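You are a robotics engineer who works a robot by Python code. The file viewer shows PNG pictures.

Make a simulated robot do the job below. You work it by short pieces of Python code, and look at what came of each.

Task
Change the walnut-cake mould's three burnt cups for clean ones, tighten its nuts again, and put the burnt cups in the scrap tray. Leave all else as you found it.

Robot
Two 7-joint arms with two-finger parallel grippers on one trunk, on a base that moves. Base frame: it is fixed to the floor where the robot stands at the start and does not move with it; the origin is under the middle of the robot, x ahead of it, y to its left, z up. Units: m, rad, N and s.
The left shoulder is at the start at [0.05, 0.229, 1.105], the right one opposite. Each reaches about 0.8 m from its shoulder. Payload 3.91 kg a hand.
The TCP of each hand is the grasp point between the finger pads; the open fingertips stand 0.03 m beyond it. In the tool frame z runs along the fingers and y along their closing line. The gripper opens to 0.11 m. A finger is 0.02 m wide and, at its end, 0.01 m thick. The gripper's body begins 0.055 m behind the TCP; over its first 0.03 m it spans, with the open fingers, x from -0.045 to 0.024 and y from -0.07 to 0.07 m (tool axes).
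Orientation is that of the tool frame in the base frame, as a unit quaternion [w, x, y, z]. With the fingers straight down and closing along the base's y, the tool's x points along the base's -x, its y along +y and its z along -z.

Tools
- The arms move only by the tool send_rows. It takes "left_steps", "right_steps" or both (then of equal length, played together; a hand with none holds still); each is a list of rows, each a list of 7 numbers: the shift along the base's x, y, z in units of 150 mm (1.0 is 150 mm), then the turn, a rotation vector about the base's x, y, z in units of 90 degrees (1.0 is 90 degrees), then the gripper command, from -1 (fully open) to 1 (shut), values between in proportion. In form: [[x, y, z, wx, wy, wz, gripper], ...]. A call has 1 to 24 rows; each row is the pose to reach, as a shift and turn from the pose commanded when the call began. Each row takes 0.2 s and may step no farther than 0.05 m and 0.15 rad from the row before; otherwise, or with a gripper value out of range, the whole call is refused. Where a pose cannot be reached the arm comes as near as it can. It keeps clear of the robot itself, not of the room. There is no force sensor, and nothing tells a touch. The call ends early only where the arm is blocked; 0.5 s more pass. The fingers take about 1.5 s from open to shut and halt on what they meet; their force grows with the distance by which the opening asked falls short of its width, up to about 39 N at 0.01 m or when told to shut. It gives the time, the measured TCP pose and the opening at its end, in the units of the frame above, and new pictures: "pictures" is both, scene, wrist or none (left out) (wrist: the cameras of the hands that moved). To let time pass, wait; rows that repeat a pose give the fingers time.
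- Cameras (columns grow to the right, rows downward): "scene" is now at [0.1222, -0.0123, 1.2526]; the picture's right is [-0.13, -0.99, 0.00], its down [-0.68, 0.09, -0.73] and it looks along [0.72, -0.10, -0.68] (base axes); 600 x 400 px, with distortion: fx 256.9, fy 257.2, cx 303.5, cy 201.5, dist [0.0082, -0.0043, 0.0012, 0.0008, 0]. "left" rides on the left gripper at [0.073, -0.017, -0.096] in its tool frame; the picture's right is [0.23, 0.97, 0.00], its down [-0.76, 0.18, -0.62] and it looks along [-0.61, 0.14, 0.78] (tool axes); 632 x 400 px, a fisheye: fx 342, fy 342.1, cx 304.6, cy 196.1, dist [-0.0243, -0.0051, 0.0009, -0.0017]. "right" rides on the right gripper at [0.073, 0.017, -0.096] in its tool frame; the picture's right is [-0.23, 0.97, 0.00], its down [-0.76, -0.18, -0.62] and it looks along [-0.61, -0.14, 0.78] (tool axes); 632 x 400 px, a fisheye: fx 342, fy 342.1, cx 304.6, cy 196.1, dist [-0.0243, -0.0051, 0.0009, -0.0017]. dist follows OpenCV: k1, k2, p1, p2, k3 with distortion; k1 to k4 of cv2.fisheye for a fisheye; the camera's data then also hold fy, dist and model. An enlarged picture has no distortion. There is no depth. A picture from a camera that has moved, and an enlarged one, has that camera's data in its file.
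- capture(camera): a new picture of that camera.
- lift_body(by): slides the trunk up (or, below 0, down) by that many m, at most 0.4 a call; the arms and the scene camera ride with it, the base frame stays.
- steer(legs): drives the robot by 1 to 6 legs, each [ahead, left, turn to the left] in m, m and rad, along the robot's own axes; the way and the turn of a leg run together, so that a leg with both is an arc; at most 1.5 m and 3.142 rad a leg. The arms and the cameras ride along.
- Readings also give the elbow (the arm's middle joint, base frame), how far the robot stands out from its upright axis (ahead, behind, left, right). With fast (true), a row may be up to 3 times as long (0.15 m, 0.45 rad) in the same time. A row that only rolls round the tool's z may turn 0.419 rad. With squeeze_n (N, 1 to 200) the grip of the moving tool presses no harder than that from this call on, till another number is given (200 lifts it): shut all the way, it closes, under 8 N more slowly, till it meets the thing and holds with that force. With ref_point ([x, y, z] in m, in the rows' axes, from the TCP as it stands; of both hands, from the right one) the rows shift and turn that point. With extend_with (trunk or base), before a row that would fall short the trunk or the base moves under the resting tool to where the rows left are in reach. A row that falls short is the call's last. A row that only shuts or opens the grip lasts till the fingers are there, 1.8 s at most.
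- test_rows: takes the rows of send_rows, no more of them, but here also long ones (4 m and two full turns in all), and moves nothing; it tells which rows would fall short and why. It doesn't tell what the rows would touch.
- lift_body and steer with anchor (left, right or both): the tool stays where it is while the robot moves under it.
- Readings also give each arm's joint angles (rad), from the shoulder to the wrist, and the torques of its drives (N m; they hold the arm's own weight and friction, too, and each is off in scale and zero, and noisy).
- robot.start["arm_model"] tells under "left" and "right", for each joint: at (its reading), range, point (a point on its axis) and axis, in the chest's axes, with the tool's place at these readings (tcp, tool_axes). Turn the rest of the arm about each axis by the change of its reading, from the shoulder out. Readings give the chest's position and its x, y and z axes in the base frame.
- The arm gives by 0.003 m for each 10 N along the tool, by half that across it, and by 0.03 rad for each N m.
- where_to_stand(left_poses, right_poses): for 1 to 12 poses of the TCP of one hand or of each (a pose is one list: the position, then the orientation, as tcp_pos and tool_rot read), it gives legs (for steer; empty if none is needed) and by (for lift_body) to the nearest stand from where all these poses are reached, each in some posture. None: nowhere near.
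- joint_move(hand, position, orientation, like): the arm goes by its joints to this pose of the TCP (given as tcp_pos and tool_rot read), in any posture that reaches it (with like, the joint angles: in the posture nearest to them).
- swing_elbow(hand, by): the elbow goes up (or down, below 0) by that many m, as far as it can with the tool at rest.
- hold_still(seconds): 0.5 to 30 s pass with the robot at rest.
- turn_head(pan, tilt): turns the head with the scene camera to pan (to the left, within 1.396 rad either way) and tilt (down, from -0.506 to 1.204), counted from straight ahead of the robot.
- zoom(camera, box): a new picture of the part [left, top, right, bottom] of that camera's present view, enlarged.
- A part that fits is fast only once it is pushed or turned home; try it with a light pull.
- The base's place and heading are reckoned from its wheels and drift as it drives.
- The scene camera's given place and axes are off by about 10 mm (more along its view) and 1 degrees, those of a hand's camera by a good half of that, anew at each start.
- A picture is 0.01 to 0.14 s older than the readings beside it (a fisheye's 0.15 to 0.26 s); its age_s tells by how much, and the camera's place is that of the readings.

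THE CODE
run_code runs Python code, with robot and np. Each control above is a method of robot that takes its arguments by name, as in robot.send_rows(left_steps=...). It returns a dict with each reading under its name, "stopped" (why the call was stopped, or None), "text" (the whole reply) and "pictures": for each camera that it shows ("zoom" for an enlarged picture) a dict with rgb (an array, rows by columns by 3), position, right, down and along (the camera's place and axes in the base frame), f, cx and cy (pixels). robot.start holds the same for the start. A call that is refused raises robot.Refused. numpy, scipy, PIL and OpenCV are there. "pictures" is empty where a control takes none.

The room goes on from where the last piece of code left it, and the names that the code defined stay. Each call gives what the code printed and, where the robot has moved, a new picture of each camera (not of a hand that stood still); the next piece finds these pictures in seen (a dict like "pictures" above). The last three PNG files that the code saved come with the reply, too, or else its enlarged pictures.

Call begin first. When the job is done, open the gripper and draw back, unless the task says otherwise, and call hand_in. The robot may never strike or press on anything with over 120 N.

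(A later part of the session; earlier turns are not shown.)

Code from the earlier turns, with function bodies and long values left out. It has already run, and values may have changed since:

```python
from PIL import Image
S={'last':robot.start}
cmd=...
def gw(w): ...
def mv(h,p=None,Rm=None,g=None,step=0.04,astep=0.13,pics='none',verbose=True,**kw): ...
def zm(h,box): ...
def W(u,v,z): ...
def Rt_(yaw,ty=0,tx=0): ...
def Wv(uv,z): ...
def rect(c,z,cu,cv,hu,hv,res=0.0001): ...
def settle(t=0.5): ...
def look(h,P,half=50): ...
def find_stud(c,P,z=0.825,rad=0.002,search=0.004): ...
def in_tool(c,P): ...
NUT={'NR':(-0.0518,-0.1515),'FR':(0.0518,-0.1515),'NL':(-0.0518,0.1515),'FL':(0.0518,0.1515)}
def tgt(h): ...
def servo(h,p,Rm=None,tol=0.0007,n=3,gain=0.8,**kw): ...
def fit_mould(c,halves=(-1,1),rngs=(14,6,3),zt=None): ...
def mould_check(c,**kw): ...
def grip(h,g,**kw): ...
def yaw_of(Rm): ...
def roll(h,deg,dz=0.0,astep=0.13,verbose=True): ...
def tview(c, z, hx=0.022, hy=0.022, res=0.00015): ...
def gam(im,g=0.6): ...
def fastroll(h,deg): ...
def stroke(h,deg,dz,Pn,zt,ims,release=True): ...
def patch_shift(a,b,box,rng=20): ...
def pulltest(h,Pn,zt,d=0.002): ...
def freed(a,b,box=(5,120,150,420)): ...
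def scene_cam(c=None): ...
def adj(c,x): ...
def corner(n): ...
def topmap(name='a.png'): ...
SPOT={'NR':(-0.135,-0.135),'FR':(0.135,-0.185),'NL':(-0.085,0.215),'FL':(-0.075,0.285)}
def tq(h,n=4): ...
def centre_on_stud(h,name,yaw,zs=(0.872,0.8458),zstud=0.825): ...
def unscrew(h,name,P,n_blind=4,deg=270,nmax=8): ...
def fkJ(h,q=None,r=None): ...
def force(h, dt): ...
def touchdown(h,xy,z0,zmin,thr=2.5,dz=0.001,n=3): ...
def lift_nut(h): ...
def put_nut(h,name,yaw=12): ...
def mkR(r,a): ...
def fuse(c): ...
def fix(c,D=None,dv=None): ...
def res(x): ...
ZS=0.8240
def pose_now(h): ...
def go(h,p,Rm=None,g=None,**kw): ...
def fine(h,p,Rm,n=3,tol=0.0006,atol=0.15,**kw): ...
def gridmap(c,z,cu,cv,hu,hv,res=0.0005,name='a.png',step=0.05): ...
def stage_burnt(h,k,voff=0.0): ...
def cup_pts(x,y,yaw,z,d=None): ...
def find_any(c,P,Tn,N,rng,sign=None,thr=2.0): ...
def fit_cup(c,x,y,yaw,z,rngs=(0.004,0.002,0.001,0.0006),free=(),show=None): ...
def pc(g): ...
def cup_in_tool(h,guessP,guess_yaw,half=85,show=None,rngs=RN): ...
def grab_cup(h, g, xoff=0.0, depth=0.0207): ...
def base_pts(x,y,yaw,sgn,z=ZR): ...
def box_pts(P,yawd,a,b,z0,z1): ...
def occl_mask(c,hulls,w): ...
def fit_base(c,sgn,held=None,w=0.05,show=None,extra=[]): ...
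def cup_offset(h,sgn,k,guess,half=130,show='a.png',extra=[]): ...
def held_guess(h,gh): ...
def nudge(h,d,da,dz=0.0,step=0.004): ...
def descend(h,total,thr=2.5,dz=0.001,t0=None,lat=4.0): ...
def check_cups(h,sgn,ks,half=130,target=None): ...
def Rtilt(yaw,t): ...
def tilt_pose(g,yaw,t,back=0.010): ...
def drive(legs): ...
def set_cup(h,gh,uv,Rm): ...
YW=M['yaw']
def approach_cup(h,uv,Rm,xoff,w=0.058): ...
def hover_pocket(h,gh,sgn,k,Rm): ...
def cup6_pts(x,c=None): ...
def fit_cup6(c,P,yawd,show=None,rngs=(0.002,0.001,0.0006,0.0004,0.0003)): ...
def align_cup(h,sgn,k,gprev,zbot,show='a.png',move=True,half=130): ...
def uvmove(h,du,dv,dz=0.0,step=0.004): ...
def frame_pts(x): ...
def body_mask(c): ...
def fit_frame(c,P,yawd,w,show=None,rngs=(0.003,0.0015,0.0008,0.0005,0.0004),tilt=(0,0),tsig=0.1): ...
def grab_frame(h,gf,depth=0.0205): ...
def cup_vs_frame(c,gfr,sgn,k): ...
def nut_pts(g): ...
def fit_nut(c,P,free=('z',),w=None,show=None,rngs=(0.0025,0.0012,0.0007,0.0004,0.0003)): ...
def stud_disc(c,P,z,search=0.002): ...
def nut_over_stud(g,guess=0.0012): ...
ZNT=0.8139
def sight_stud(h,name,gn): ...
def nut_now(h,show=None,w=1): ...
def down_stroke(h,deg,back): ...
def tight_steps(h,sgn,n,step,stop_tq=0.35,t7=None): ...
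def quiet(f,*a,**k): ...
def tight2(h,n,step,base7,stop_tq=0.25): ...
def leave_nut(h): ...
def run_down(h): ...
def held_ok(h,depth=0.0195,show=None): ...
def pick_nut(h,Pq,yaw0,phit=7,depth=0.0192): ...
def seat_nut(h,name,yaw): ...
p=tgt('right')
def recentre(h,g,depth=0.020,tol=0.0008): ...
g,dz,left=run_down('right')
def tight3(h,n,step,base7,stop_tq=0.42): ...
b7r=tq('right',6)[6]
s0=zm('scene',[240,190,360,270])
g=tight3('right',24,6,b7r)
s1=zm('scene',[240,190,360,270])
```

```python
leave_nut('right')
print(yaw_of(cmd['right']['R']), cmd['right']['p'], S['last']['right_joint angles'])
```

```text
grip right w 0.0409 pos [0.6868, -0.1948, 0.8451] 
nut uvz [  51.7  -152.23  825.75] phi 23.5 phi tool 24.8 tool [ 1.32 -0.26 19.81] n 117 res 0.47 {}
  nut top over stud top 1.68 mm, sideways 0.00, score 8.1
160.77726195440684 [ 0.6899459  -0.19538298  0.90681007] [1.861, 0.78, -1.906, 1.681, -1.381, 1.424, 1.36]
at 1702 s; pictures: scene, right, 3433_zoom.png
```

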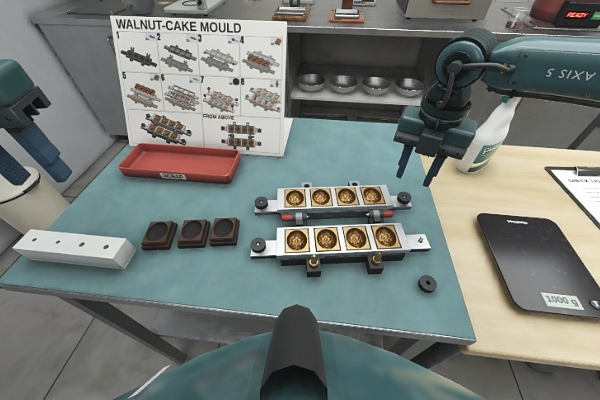

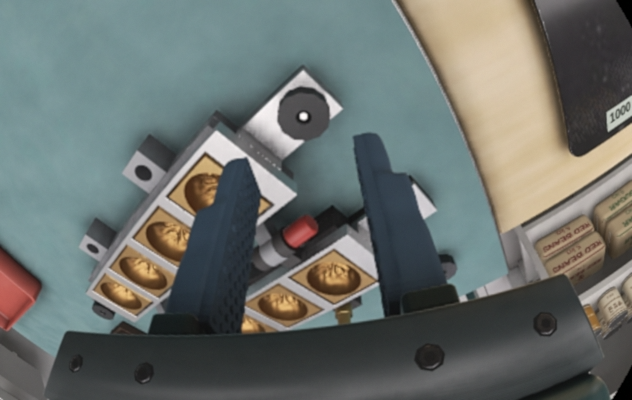

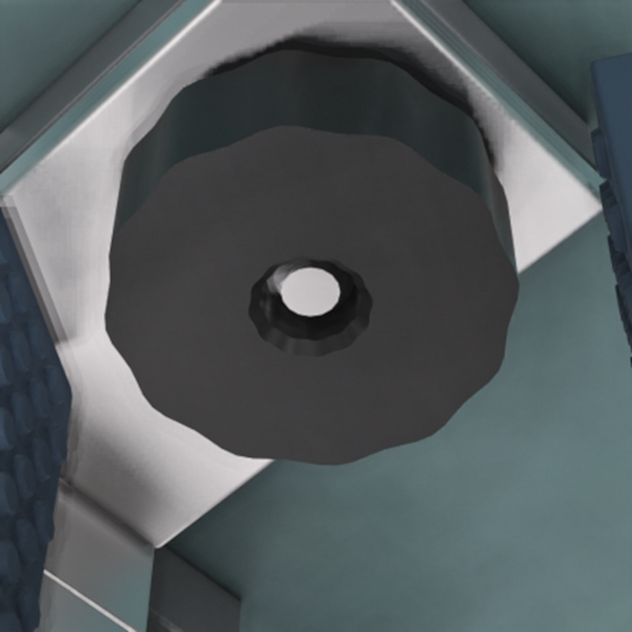

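```python
mv('right',cmd['right']['p']+[0,0,0.02],verbose=False)
fastroll('right',191); print(yaw_of(cmd['right']['R']),S['last']['right_joint angles'])
Pq=W(*SPOT['NR'],ZNT); print(Pq)
go('right',[Pq[0],Pq[1],0.925],Rt_(YW-20),step=0.02)
gn=pick_nut('right',Pq,YW-20)
```

```text
-8.222738045593173 [1.761, 0.801, -1.724, 1.674, -1.44, 1.539, -1.969]
[ 0.50261997 -0.21715828  0.8139    ]
right t 1707.0 pos [0.5034, -0.2175, 0.9261] err mm [-1.1 -0.6 -0.2] aerr deg [ 0.5 -0.3  0. ] w 0.0409 j7 -1.522
nut uvz [-134.32 -137.2   813.9 ] phi 3.8 phi tool 24.0 tool [-0.74 -1.19 54.01] n 119 res 0.6 {}
nut uvz [-135.33 -137.34  813.4 ] phi 4.0 phi tool 7.0 tool [-0.37 -0.72 37.03] n 119 res 0.42 {}
nut uvz [-135.13 -135.78  814.04] phi 4.0 phi tool 7.0 tool [ 1.09 -0.04 18.28] n 118 res 0.52 {}
nut uvz [-135.32 -136.43  813.68] phi 3.9 phi tool 6.9 tool [ 0.18  0.41 19.49] n 120 res 0.48 {}
grip right w 0.025 pos [0.5015, -0.2189, 0.8333] 
nut uvz [-135.79 -136.65  813.42] phi 4.5 phi tool 7.4 tool [-0.27 -0.24 19.59] n 90 res 0.53 {}
nut uvz [-135.83 -137.21  815.92] phi 4.4 phi tool 7.4 tool [-0.29 -0.25 19.63] n 92 res 0.54 {}
nut uvz [-135.88 -137.2   815.87] phi 4.3 phi tool 7.3 tool [-0.3  -0.25 19.63] n 92 res 0.53 {}
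0.025
at 1718 s; pictures: scene, right, a.png
```

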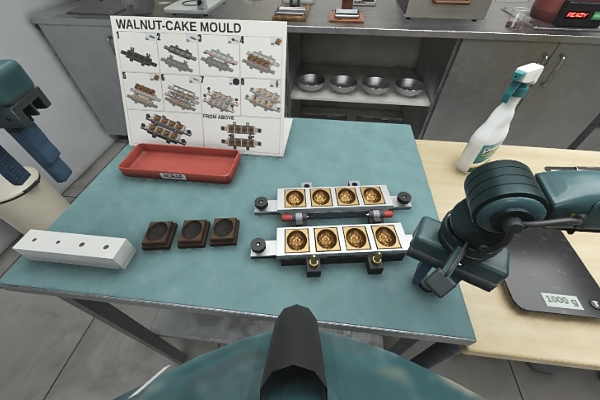

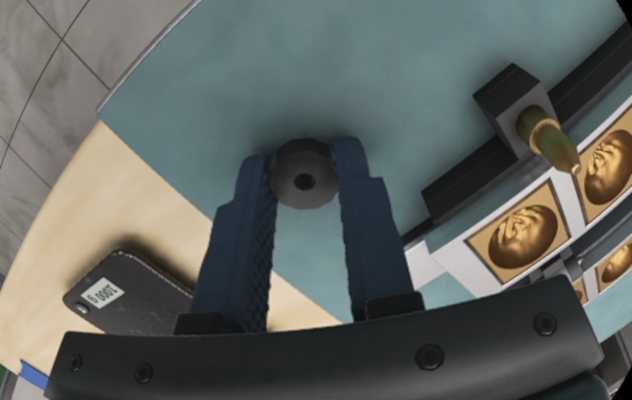

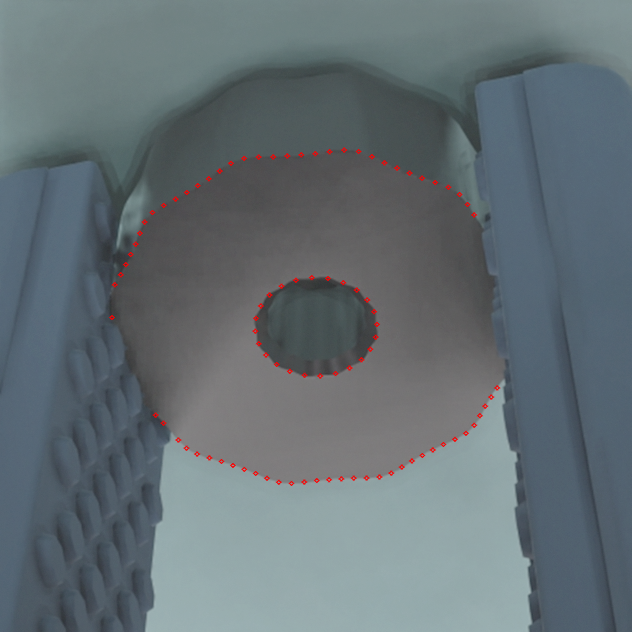

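```python
h='right'
mv(h,cmd[h]['p']+[0,0,0.02],step=0.004,verbose=False); settle(); held_ok(h)
p=tgt(h); go(h,[p[0],p[1],0.90],step=0.008,verbose=False); settle(); held_ok(h)
g,t0=seat_nut('right','NR',35)
print(S['last']['right_joint angles'],S['last']['right_width'])
```

```text
nut uvz [-134.41 -135.77  836.09] phi 4.6 phi tool 7.6 tool [-0.26 -0.24 19.59] n 93 res 0.54 {}
nut uvz [-135.16 -135.85  881.  ] phi 4.6 phi tool 7.6 tool [-0.28 -0.24 19.61] n 94 res 0.58 {}
nut uvz [ -51.15 -150.43  881.76] phi 0.3 phi tool 7.3 tool [-0.1  -0.2  19.35] n 96 res 0.51 {}
stud uv [ -52.6 -153.   824. ] score 4.6 nut to stud [-0.85 -2.79]
nut uvz [ -50.91 -150.13  875.32] phi 0.1 phi tool 7.2 tool [-0.44 -0.28 19.85] n 98 res 0.53 {}
stud uv [ -51.6 -152.8  824. ] score 4.5 nut to stud [-0.08 -2.77]
fine right 3 err [-0.3  0.9  1.1] [-0.01 -0.01  0.37] bias [ 1.5 -0.1  1.5] [-0.35 -0.01  0.27]
nut uvz [ -52.36 -151.94  840.24] phi 0.9 phi tool 7.5 tool [-0.28 -0.25 19.62] n 94 res 0.53 {}
descend [(1.0, [0.0, -0.1, 0.1]), (2.0, [0.0, 0.1, -0.4]), (3.0, [0.2, -0.0, -0.6]), (4.0, [0.1, 0.0, -0.1]), (5.0, [0.1, -1.9, 0.4]), (6.0, [0.3, -0.4, 0.1]), (7.0, [0.0, -0.0, -0.4]), (8.0, [0.3, -0.6, -1.0]), (9.0, [0.1, -0.1, 0.2]), (10.0, [-0.2, -0.1, 0.2]), (11.0, [-0.3, -0.3, 2.3]), (12.0, [-0.8, -0.5, 4.6])]
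nut uvz [ -51.7  -153.42  829.32] phi 1.0 phi tool 7.6 tool [-0.25 -0.25 19.57] n 96 res 0.53 {}
[1.621, 1.014, -1.785, 2.107, -1.635, 1.41, -2.491] 0.025
at 1748 s; pictures: scene, right, b.png, a.png
```

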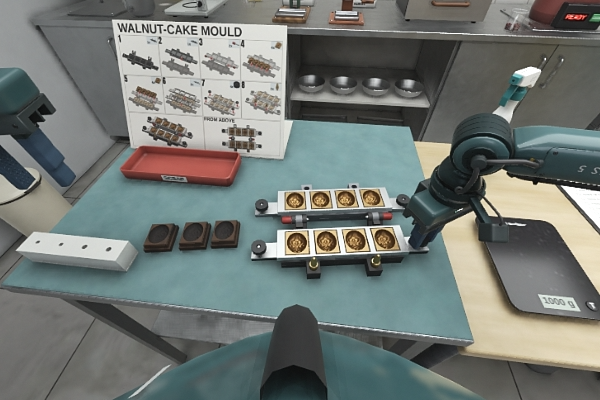

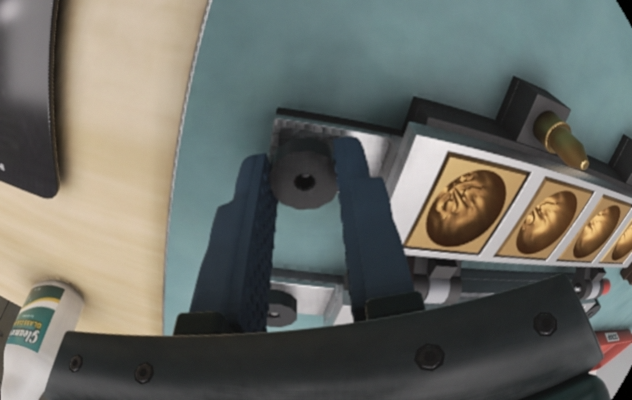

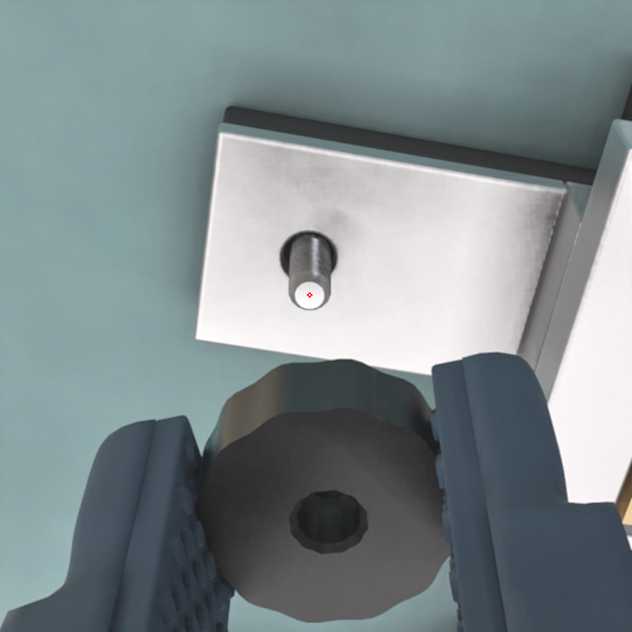

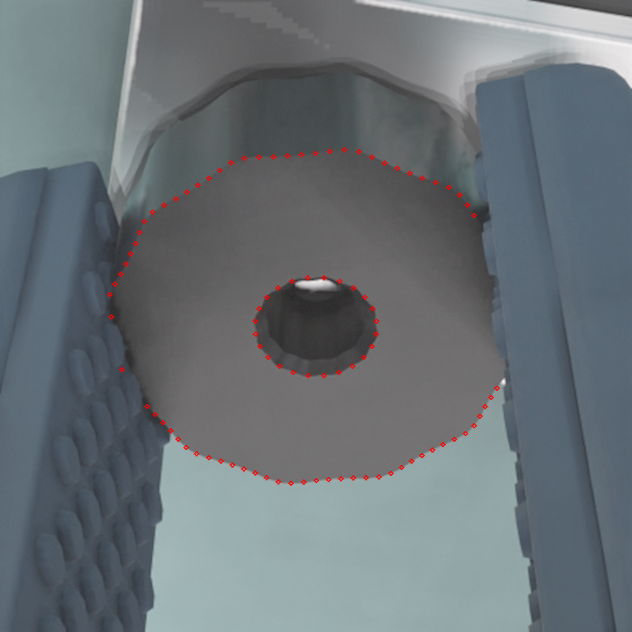

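```python
g,dz,left=run_down('right'); print(dz,left, yaw_of(cmd['right']['R']))
```

```text
roll -270 yaw 125.3 err [ 0.3 -1.   1. ] aerr [-0.2  0.3 -0.4] w 0.025 tq [7.83, 0.31, 4.54, 1.42, 0.52, 0.38, 0.08] j7 2.225
nut uvz [ -52.04 -152.93  828.15] phi 0.4 phi tool 7.5 tool [-0.23 -0.26 19.55] n 89 res 0.56 {}
  pull: dz read 0.0 dtq [ 1.1 -0.3  0.8  0.   0.1  0.3 -0. ]
(0, 0, 1.0)
grip right w 0.0401 pos [0.5862, -0.2179, 0.8478] 
nut uvz [ -53.01 -152.93  828.65] phi 0.2 phi tool 6.9 tool [-0.46 -0.67 17.52] n 120 res 0.51 {}
grip right w 0.025 pos [0.5866, -0.2183, 0.8482] 
roll -270 yaw 125.3 err [-0.8 -0.1  1. ] aerr [-0.2  0.2  0.1] w 0.025 tq [9.28, 0.98, 6.38, 0.68, 0.21, 0.26, 0.06] j7 2.217
nut uvz [ -52.11 -153.44  828.49] phi 0.5 phi tool 7.2 tool [ 0.2  -0.25 19.55] n 91 res 0.53 {}
  nut top over stud top 4.46 mm, sideways 0.01, score 4.5
grip right w 0.0397 pos [0.5865, -0.2178, 0.8485] 
nut uvz [ -52.76 -152.75  828.75] phi 0.3 phi tool 7.0 tool [ 0.5  -0.53 19.09] n 120 res 0.6 {}
grip right w 0.0249 pos [0.5874, -0.2182, 0.8505] 
roll -270 yaw 125.3 err [-0.2  0.4  0. ] aerr [-0.3  0.4  0.2] w 0.0249 tq [9.0, 1.07, 6.66, 1.32, 0.39, 0.44, 0.11] j7 2.215
nut uvz [ -52.26 -152.67  826.89] phi 0.7 phi tool 7.3 tool [ 0.11 -0.24 20.09] n 91 res 0.52 {}
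  nut top over stud top 3.41 mm, sideways 0.01, score 7.5
grip right w 0.0401 pos [0.587, -0.2177, 0.8474] 
nut uvz [ -52.33 -152.33  828.24] phi 0.4 phi tool 7.0 tool [-0.5   0.28 20.15] n 118 res 0.53 {}
grip right w 0.0249 pos [0.5855, -0.2172, 0.8481] 
roll -270 yaw 125.3 err [-0.1 -0.1 -0.1] aerr [-0.2  0.3 -0.2] w 0.0249 tq [9.46, 1.11, 6.72, 0.99, -0.08, 0.15, 0.13] j7 2.213
nut uvz [ -52.23 -153.27  825.96] phi 0.5 phi tool 7.2 tool [-0.49 -0.23 20.06] n 90 res 0.48 {}
  nut top over stud top 2.77 mm, sideways 0.01, score 9.0
left to go 319.2545113081176
grip right w 0.0396 pos [0.5872, -0.2182, 0.8465] 
nut uvz [ -52.3  -153.3   826.72] phi 0.3 phi tool 6.8 tool [-0.57 -0.03 20.2 ] n 115 res 0.51 {}
grip right w 0.0252 pos [0.5868, -0.2183, 0.8478] 
roll -270 yaw 125.3 err [-0.9 -0.3  0.2] aerr [-0.2  0.  -0. ] w 0.0251 tq [8.92, 0.6, 6.43, 2.27, 0.7, -0.05, 0.13] j7 2.218
nut uvz [ -52.33 -153.37  826.32] phi 0.2 phi tool 7.0 tool [-0.46 -0.26 20.11] n 87 res 0.5 {}
  nut top over stud top 2.08 mm, sideways 0.01, score 9.6
0.00208041698190109 72.15011348439235 125.26699368325778
at 1816 s; pictures: scene, right, 3620_zoom.png, 3626_zoom.png, 3633_zoom.png
```

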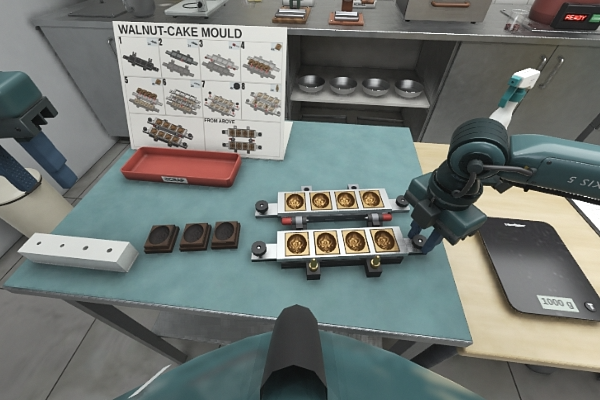

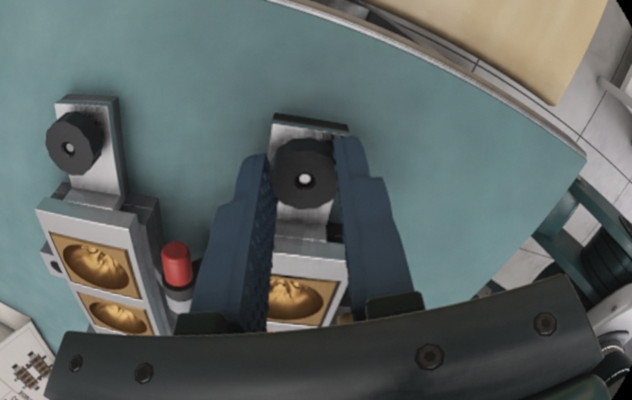

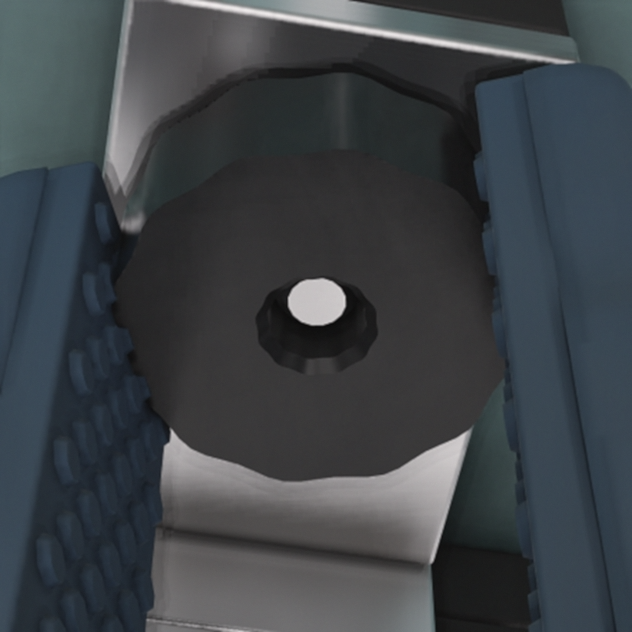

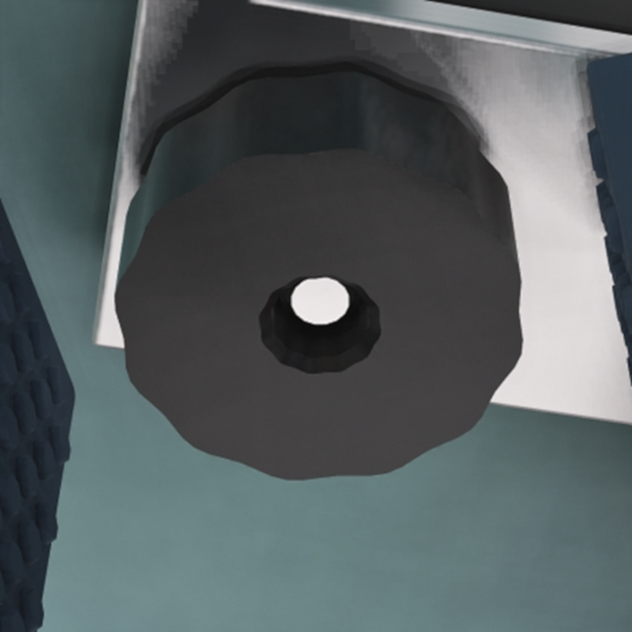

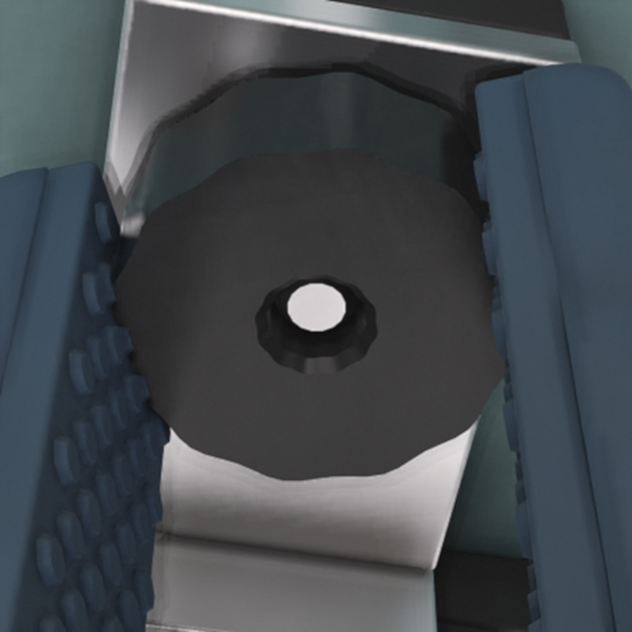

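```python
h='right'
grip(h,gw(0.04)); fastroll(h,270); settle(); g=nut_now(h); recentre(h,g); grip(h,1.0); roll(h,-70,dz=-0.0002); g=tight3(h,26,6,0.07)
```

```text
grip right w 0.0401 pos [0.5853, -0.2166, 0.8462] 
nut uvz [ -53.63 -153.81  825.3 ] phi 0.2 phi tool 6.6 tool [ 0.16  0.4  19.84] n 118 res 0.54 {}
grip right w 0.025 pos [0.5857, -0.2179, 0.8458] 
roll -70 yaw -34.7 err [-0.5  0.8 -0.9] aerr [ 0.2 -0.5  0.1] w 0.025 tq [9.84, 0.9, 6.88, 0.66, -0.08, 0.08, 0.15] j7 -1.272
yaw -40.7  torque 0.07 0.05  nut turned 6.5 (sum 6.5) phit 6.8  dz 1.88  w 0.0250  tool [ 0.2 -0.2 19.7]
yaw -46.7  torque 0.14 0.07  nut turned 5.9 (sum 12.4) phit 6.8  dz 1.88  w 0.0250  tool [ 0.2 -0.2 19.7]
yaw -52.7  torque 0.16 0.05  nut turned 5.7 (sum 18.1) phit 7.2  dz 1.88  w 0.0250  tool [ 0.2 -0.2 19.7]
yaw -58.7  torque 0.15 0.08  nut turned 6.4 (sum 24.5) phit 6.7  dz 1.89  w 0.0250  tool [ 0.2 -0.2 19.7]
yaw -64.7  torque 0.16 0.07  nut turned 5.7 (sum 30.2) phit 7.1  dz 1.83  w 0.0250  tool [ 0.2 -0.2 19.7]
yaw -70.7  torque 0.14 0.10  nut turned 6.3 (sum 36.5) phit 6.8  dz 1.83  w 0.0250  tool [ 0.1 -0.2 19.8]
yaw -76.7  torque 0.19 0.09  nut turned 5.7 (sum 42.2) phit 6.9  dz 1.84  w 0.0250  tool [ 0.1 -0.3 19.8]
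yaw -82.7  torque 0.16 0.12  nut turned 5.8 (sum 48.0) phit 7.3  dz 1.77  w 0.0250  tool [ 0.2 -0.2 19.7]
yaw -88.7  torque 0.17 0.11  nut turned 6.7 (sum 54.7) phit 6.7  dz 1.82  w 0.0250  tool [ 0.1 -0.2 19.8]
yaw -94.7  torque 0.21 0.14  nut turned 5.5 (sum 60.2) phit 7.1  dz 1.80  w 0.0250  tool [ 0.1 -0.2 19.8]
yaw -100.7  torque 0.21 0.13  nut turned 6.0 (sum 66.2) phit 6.9  dz 1.80  w 0.0250  tool [ 0.2 -0.2 19.7]
yaw -106.7  torque 0.25 0.12  nut turned 5.8 (sum 72.0) phit 7.2  dz 1.80  w 0.0250  tool [ 0.1 -0.2 19.8]
yaw -112.7  torque 0.27 0.17  nut turned 5.9 (sum 77.9) phit 7.2  dz 1.76  w 0.0250  tool [ 0.2 -0.2 19.8]
yaw -118.7  torque 0.26 0.21  nut turned 6.2 (sum 84.1) phit 7.0  dz 1.80  w 0.0250  tool [ 0.2 -0.3 19.8]
yaw -124.7  torque 0.28 0.14  nut turned 5.7 (sum 89.8) phit 7.3  dz 1.72  w 0.0250  tool [ 0.2 -0.3 19.7]
yaw -130.7  torque 0.33 0.18  nut turned 6.2 (sum 96.0) phit 7.2  dz 1.75  w 0.0250  tool [ 0.2 -0.2 19.7]
yaw -136.7  torque 0.33 0.19  nut turned 5.5 (sum 101.5) phit 7.6  dz 1.77  w 0.0250  tool [ 0.2 -0.3 19.8]
yaw -142.7  torque 0.40 0.20  nut turned 5.8 (sum 107.4) phit 7.6  dz 1.77  w 0.0250  tool [ 0.2 -0.3 19.8]
yaw -148.7  torque 0.37 0.25  nut turned 5.6 (sum 113.0) phit 8.0  dz 1.71  w 0.0250  tool [ 0.2 -0.3 19.9]
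yaw -154.7  torque 0.42 0.24  nut turned 6.1 (sum 119.1) phit 8.0  dz 1.72  w 0.0250  tool [ 0.3 -0.2 19.7]
yaw -160.7  torque 0.42 0.25  nut turned 6.2 (sum 125.3) phit 7.8  dz 1.71  w 0.0250  tool [ 0.2 -0.3 19.9]
yaw -166.7  torque 0.43 0.27  nut turned 5.1 (sum 130.5) phit 8.4  dz 1.71  w 0.0250  tool [ 0.4 -0.3 19.7]
stop
at 1849 s; pictures: scene, right, 3765_zoom.png, 3771_zoom.png, 3777_zoom.png
```

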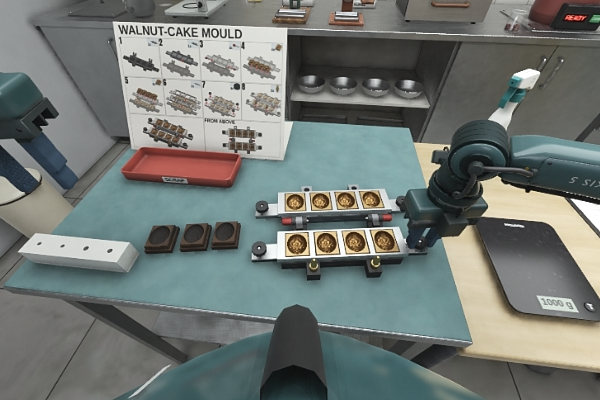

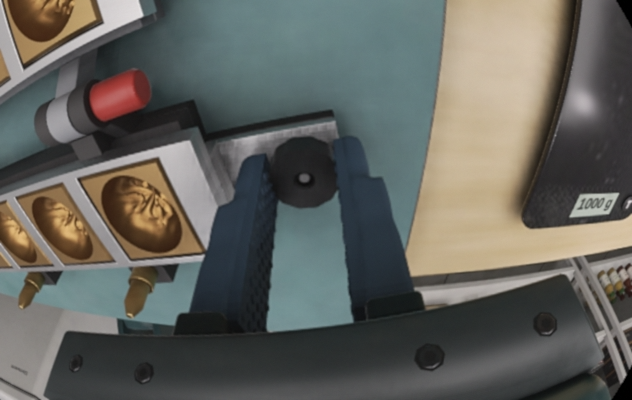

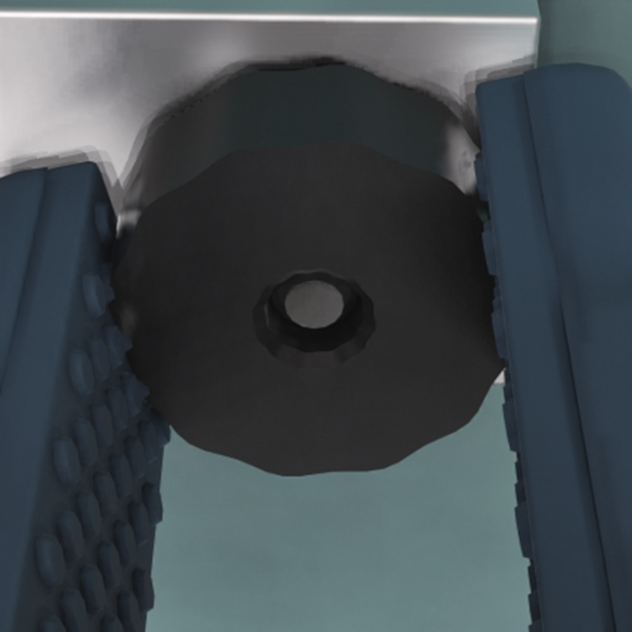

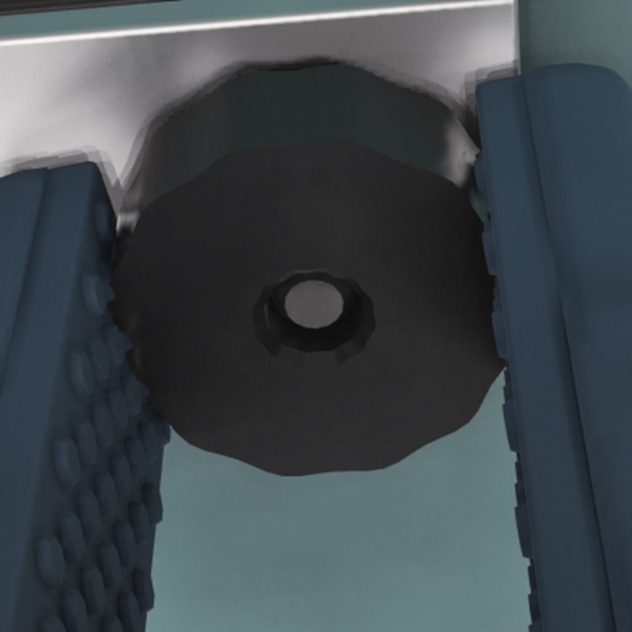

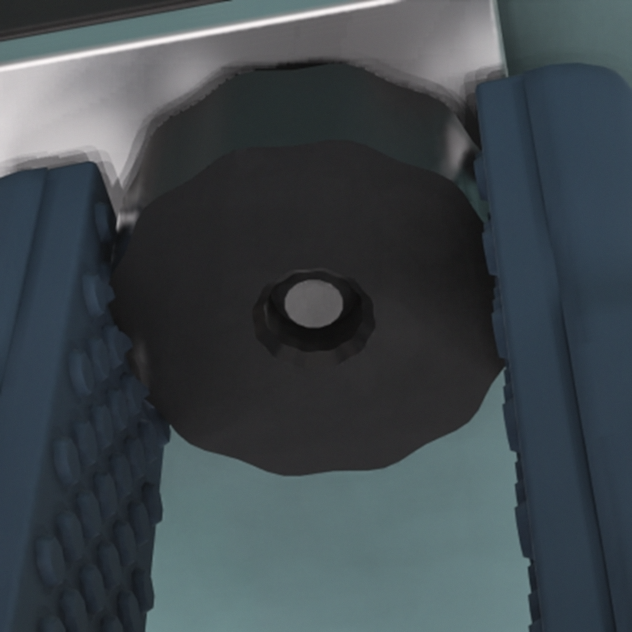

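```python
g=tight3('right',2,5,0.07,stop_tq=0.47)
leave_nut('right')
mv('right',cmd['right']['p']+[0,0,0.03],verbose=False)
y=yaw_of(cmd['right']['R']); print(y)
y=y-360 if y>60 else y
fastroll('right',-15-y); print(yaw_of(cmd['right']['R']),S['last']['right_joint angles'])
go('right',[0.56,-0.30,1.0],step=0.025); go('right',[0.54,-0.33,1.02],step=0.025)
```

```text
yaw -171.7  torque 0.39 0.25  nut turned 4.8 (sum 4.8) phit 8.6  dz 1.70  w 0.0251  tool [ 0.3 -0.3 19.8]
yaw -176.7  torque 0.48 0.28  nut turned 5.3 (sum 10.1) phit 8.5  dz 1.69  w 0.0251  tool [ 0.3 -0.3 19.9]
grip right w 0.0402 pos [0.5875, -0.2184, 0.8465] 
nut uvz [ -52.51 -152.35  825.32] phi 29.8 phi tool 8.3 tool [ 0.19 -1.28 20.82] n 114 res 0.41 {}
  nut top over stud top 1.69 mm, sideways 0.01, score 6.1
-176.73300631674232
-14.99999999999999 [1.599, 1.025, -1.459, 2.11, -1.489, 1.679, -1.62]
right t 1857.7 pos [0.5613, -0.3016, 1.0023] err mm [-0.2 -1.5  0.8] aerr deg [ 0.3 -0.4 -0.2] w 0.0402 j7 -1.791
right t 1858.6 pos [0.5404, -0.3286, 1.0216] err mm [-1.1  1.5  0.1] aerr deg [ 0.3 -0.5 -0.2] w 0.0402 j7 -1.845
at 1859 s; pictures: scene, right, 3787_zoom.png, 3793_zoom.png, 3798_zoom.png
```

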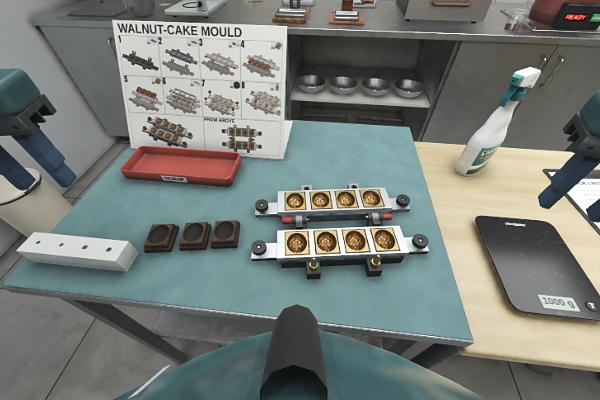

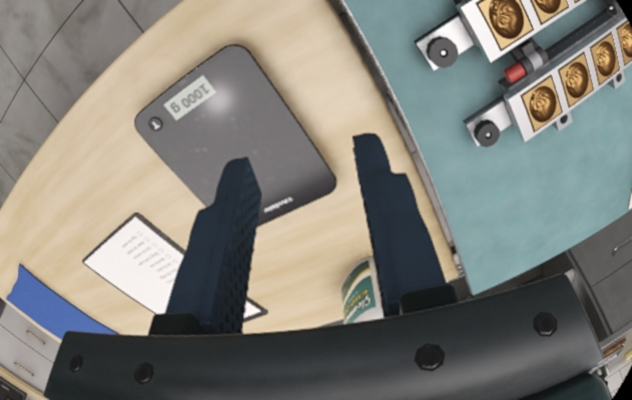

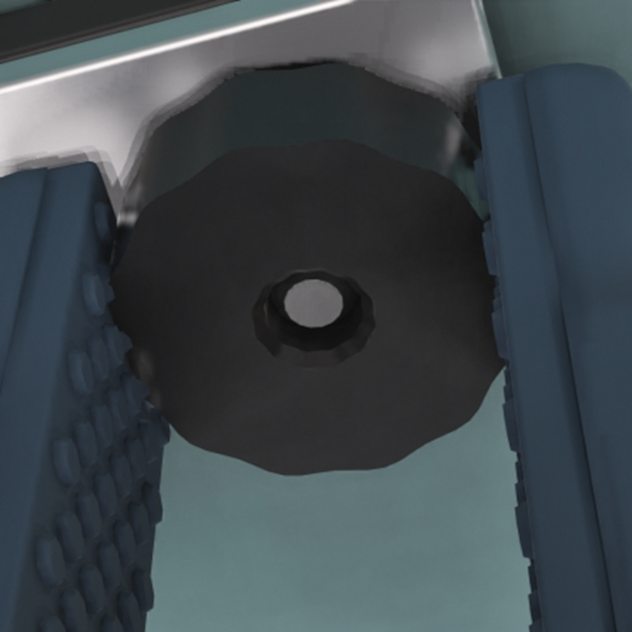

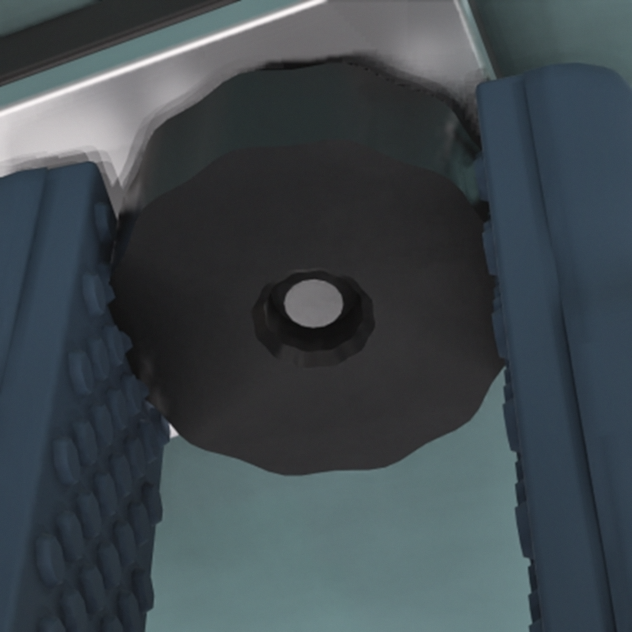

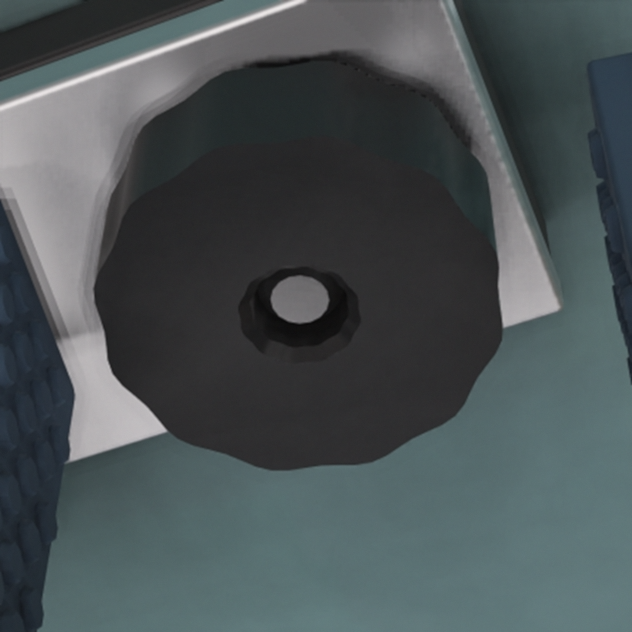

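```python
h='left'
P=W(*NUT['FL'],ZS); print(P, yaw_of(cmd[h]['R']), S['last']['left_joint angles'])
go(h,[0.55,0.18,1.0],Rt_(15),g=gw(0.04),step=0.03)
go(h,[P[0],P[1],0.93],Rt_(15),step=0.025)
fastroll(h,210); print(yaw_of(cmd[h]['R']), S['last']['left_joint angles'])
P,c=centre_on_stud('left','FL',225,zs=(0.872,0.8462),zstud=ZS)
g=nut_now(h,show='a.png'); nut_over_stud(g)
```

```text
[0.62604964 0.10181132 0.824     ] 15.18086050003284 [1.957, 1.269, -1.536, 2.051, -1.279, 1.869, -2.218]
left t 1860.2 pos [0.5492, 0.1808, 1.0007] err mm [0.3 1.2 2.7] aerr deg [-0.   0.   0.2] w 0.0394 j7 -1.897
left t 1861.9 pos [0.6249, 0.1024, 0.9303] err mm [-0.   1.   2.3] aerr deg [-0.  0. -0.] w 0.0394 j7 -1.895
-134.81913949996715 [1.831, 0.431, -1.817, 1.602, -1.333, 1.431, 1.749]
left t 1865.0 pos [0.6259, 0.1005, 0.9006] err mm [ 1.  -0.9  2.6] aerr deg [-0.   0.4  0.1] w 0.0394 j7 1.756
left t 1866.0 pos [0.6252, 0.1007, 0.8724] err mm [ 0.3 -0.7  2.4] aerr deg [-0.   0.4  0.1] w 0.0394 j7 1.765
  stud-tcp [-0.75  1.92] tool [ 1.  -1.9 48.8] stud-P [-1.8  0.6  0. ] 9.3
left t 1867.4 pos [0.6242, 0.1023, 0.8463] err mm [-0.1 -0.7  2.1] aerr deg [-0.   0.4  0.1] w 0.0394 j7 1.766
  stud-tcp [-0.01 -0.46] tool [-0.3  0.3 22.3] stud-P [-1.7 -0.3  0. ] 9.0
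nut uvz [ 49.97 151.49 825.65] phi 25.4 phi tool 22.0 tool [-0.43  0.37 20.62] n 114 res 0.25 {}
  nut top over stud top 1.85 mm, sideways 0.01, score 8.9
at 1868 s; pictures: scene, left, a.png
```

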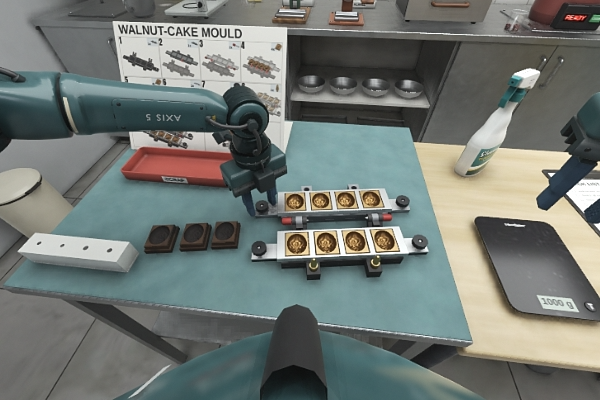

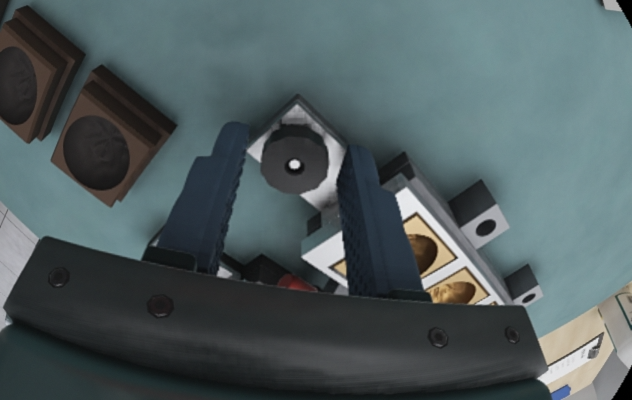

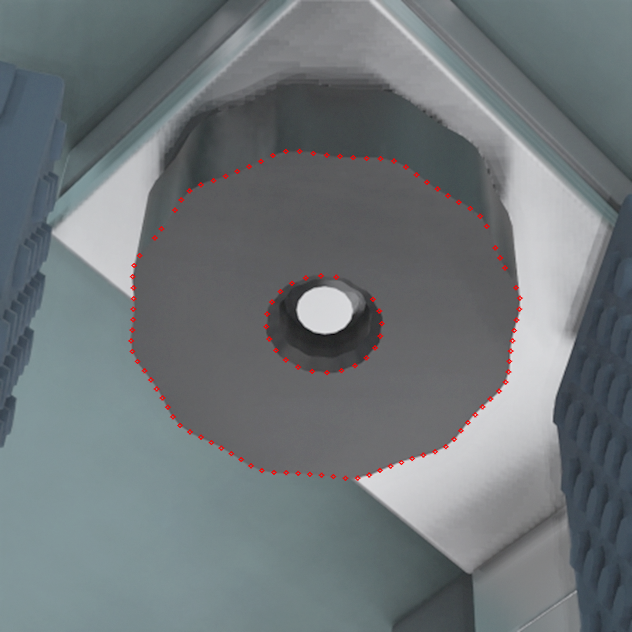

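```python
h='left'
mv(h,cmd[h]['p']+0.7*(g['rel']+[0,0,0.0198]),verbose=False); settle(); g=nut_now(h)
grip(h,1.0); g=tight3(h,28,6,0.16)
```

```text
nut uvz [ 51.09 151.63 825.5 ] phi 25.4 phi tool 22.0 tool [-0.38  0.36 19.75] n 116 res 0.23 {}
grip left w 0.0266 pos [0.6256, 0.1031, 0.8451] 
yaw -140.8  torque 0.13 0.06  nut turned 6.2 (sum 6.2) phit 21.8  dz 1.86  w 0.0266  tool [-0.3  0.1 19.7]
yaw -146.8  torque 0.14 0.10  nut turned 5.8 (sum 12.0) phit 22.0  dz 1.86  w 0.0266  tool [-0.3  0.  19.6]
yaw -152.8  torque 0.16 0.08  nut turned 6.1 (sum 18.1) phit 21.9  dz 1.86  w 0.0265  tool [-0.2  0.  19.6]
yaw -158.8  torque 0.17 0.09  nut turned 5.5 (sum 23.7) phit 22.2  dz 1.80  w 0.0265  tool [-0.3  0.  19.7]
yaw -164.8  torque 0.15 0.10  nut turned 6.1 (sum 29.7) phit 22.2  dz 1.80  w 0.0265  tool [-0.2  0.  19.6]
yaw -170.8  torque 0.07 0.07  nut turned 5.4 (sum 35.2) phit 22.9  dz 1.81  w 0.0265  tool [-0.1  0.  19.6]
yaw -176.8  torque 0.14 0.06  nut turned 3.1 (sum 38.2) phit 26.0  dz 1.75  w 0.0266  tool [ 0.1  0.  19.7]
yaw 177.2  torque 0.04 -0.03  nut turned -0.2 (sum 38.1) phit 2.1  dz 1.82  w 0.0257  tool [-0.2  0.  19.9]
yaw 171.2  torque 0.10 0.08  nut turned 2.4 (sum 40.5) phit 5.6  dz 1.76  w 0.0251  tool [-0.3  0.  20. ]
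yaw 165.2  torque 0.17 0.11  nut turned 5.2 (sum 45.7) phit 6.4  dz 1.75  w 0.0251  tool [-0.2  0.  20. ]
yaw 159.2  torque 0.22 0.13  nut turned 6.2 (sum 51.9) phit 6.3  dz 1.75  w 0.0251  tool [-0.2  0.  20. ]
yaw 153.2  torque 0.19 0.15  nut turned 5.2 (sum 57.2) phit 7.0  dz 1.75  w 0.0248  tool [-0.1  0.  19.9]
yaw 147.2  torque 0.23 0.14  nut turned 6.3 (sum 63.5) phit 6.8  dz 1.73  w 0.0248  tool [-0.   0.  19.9]
yaw 141.2  torque 0.26 0.14  nut turned 5.1 (sum 68.5) phit 7.1  dz 1.78  w 0.0248  tool [-0.1  0.  20. ]
yaw 135.2  torque 0.22 0.14  nut turned 6.2 (sum 74.7) phit 7.1  dz 1.73  w 0.0248  tool [-0.1  0.  20.1]
yaw 129.2  torque 0.29 0.16  nut turned 6.0 (sum 80.8) phit 7.3  dz 1.78  w 0.0248  tool [-0.  0. 20.]
yaw 123.2  torque 0.34 0.18  nut turned 5.7 (sum 86.5) phit 7.5  dz 1.78  w 0.0248  tool [-0.1  0.  20. ]
yaw 117.2  torque 0.30 0.19  nut turned 6.1 (sum 92.6) phit 7.3  dz 1.78  w 0.0248  tool [-0.1  0.  20.1]
yaw 111.2  torque 0.34 0.20  nut turned 5.5 (sum 98.1) phit 7.8  dz 1.74  w 0.0248  tool [-0.  0. 20.]
yaw 105.2  torque 0.39 0.21  nut turned 6.4 (sum 104.4) phit 7.6  dz 1.74  w 0.0248  tool [-0.   0.  20.1]
yaw 99.2  torque 0.40 0.21  nut turned 5.3 (sum 109.8) phit 8.0  dz 1.75  w 0.0248  tool [ 0.  0. 20.]
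yaw 93.2  torque 0.43 0.21  nut turned 5.9 (sum 115.7) phit 8.2  dz 1.69  w 0.0252  tool [ 0.  0. 20.]
yaw 87.2  torque 0.41 0.36  nut turned 5.8 (sum 121.4) phit 8.3  dz 1.75  w 0.0252  tool [ 0.   0.  20.1]
stop
at 1897 s; pictures: scene, left, 3955_zoom.png, 3961_zoom.png, 3967_zoom.png
```

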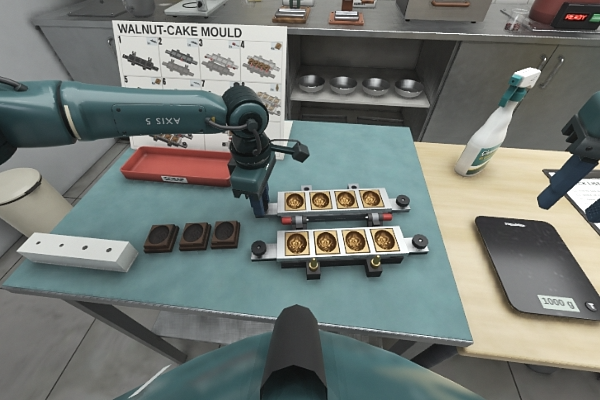

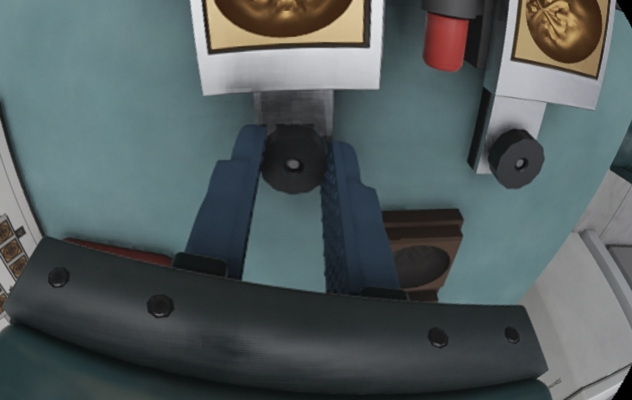

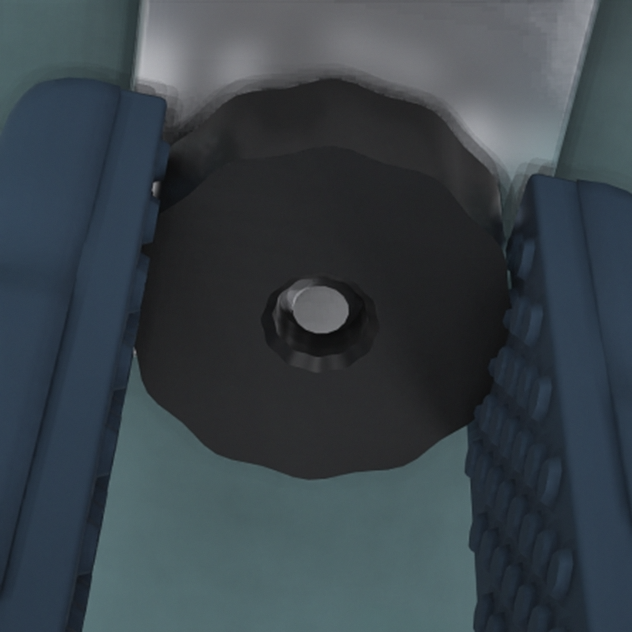

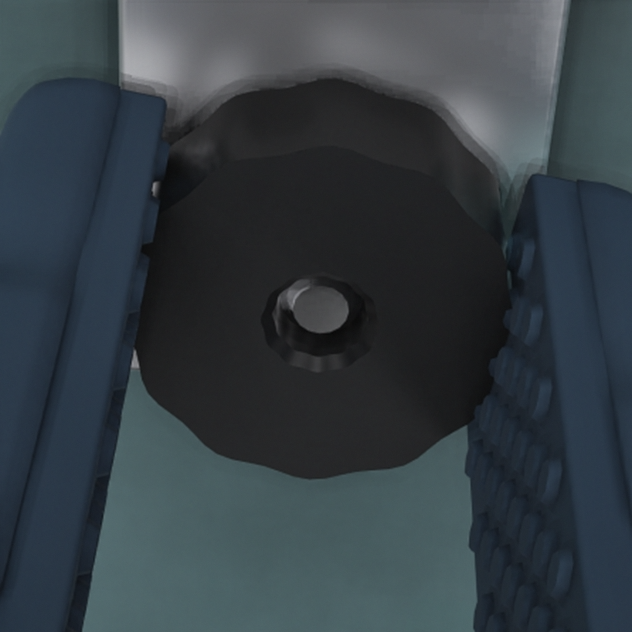

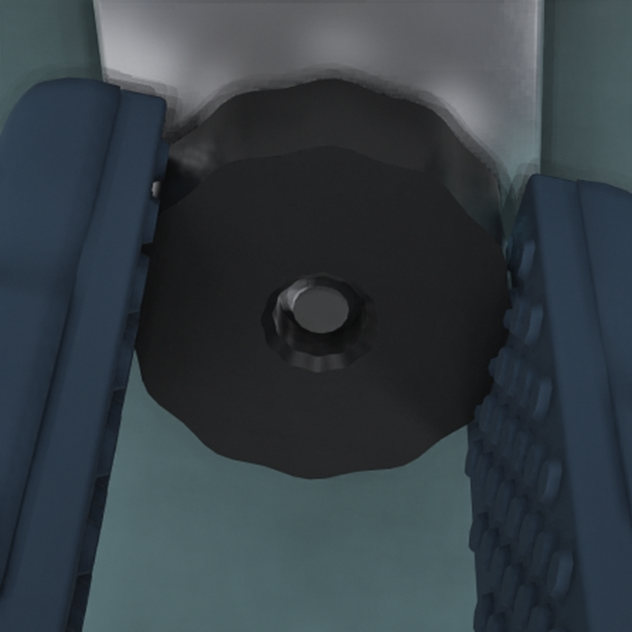

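```python
h='left'
g=tight3(h,2,5,0.16,stop_tq=0.47)
leave_nut(h)
y=yaw_of(cmd[h]['R']); print(y)
P,c=centre_on_stud('left','NL',round(y),zs=(0.872,0.8475),zstud=ZS)
g=nut_now(h,show='a.png'); nut_over_stud(g)
```

```text
yaw 82.2  torque 0.42 0.21  nut turned 5.0 (sum 5.0) phit 8.2  dz 1.68  w 0.0252  tool [ 0.1  0.  20. ]
yaw 77.2  torque 0.42 0.28  nut turned 4.8 (sum 9.7) phit 8.5  dz 1.73  w 0.0252  tool [ 0.   0.  20.1]
grip left w 0.0401 pos [0.6247, 0.1024, 0.8459] 
nut uvz [ 50.89 151.32 825.69] phi 14.1 phi tool 8.9 tool [-0.11  0.11 20.03] n 116 res 0.39 {}
  nut top over stud top 1.76 mm, sideways 0.02, score 2.6
77.18085063852958
left t 1904.3 pos [0.5207, 0.082, 0.9008] err mm [-2.9  2.   2.8] aerr deg [-0.2 -0.3 -0.1] w 0.0401 j7 -0.492
left t 1905.1 pos [0.5247, 0.08, 0.8726] err mm [1.1 0.  2.6] aerr deg [-0.2  0.1  0.1] w 0.0401 j7 -0.487
  stud-tcp [-0.19  0.5 ] tool [-0.6  0.4 48.8] stud-P [-0.9 -0.8  0. ] 7.7
left t 1906.7 pos [0.5237, 0.0804, 0.8487] err mm [0.3 0.  3.2] aerr deg [-0.3  0.1  0.1] w 0.0401 j7 -0.48
  stud-tcp [ 0.13 -1.24] tool [ 1.1 -0.3 24.1] stud-P [-0.5 -1.8  0. ] 2.7
Traceback (most recent call last):
  File "code133", line 5, in <module>
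    P,c=centre_on_stud('left','NL',round(y),zs=(0.872,0.8475),zstud=ZS)
        ~~~~~~~~~~~~~~^^^^^^^^^^^^^^^^^^^^^^^^^^^^^^^^^^^^^^^^^^^^^^^^^
  File "code40", line 13, in centre_on_stud
    assert sc>3 and np.linalg.norm(d)<0.005
           ^^^^^^^^^^^^^^^^^^^^^^^^^^^^^^^^
AssertionError
at 1907 s; pictures: scene, left, 3988_zoom.png, 3994_zoom.png, 3998_zoom.png
```

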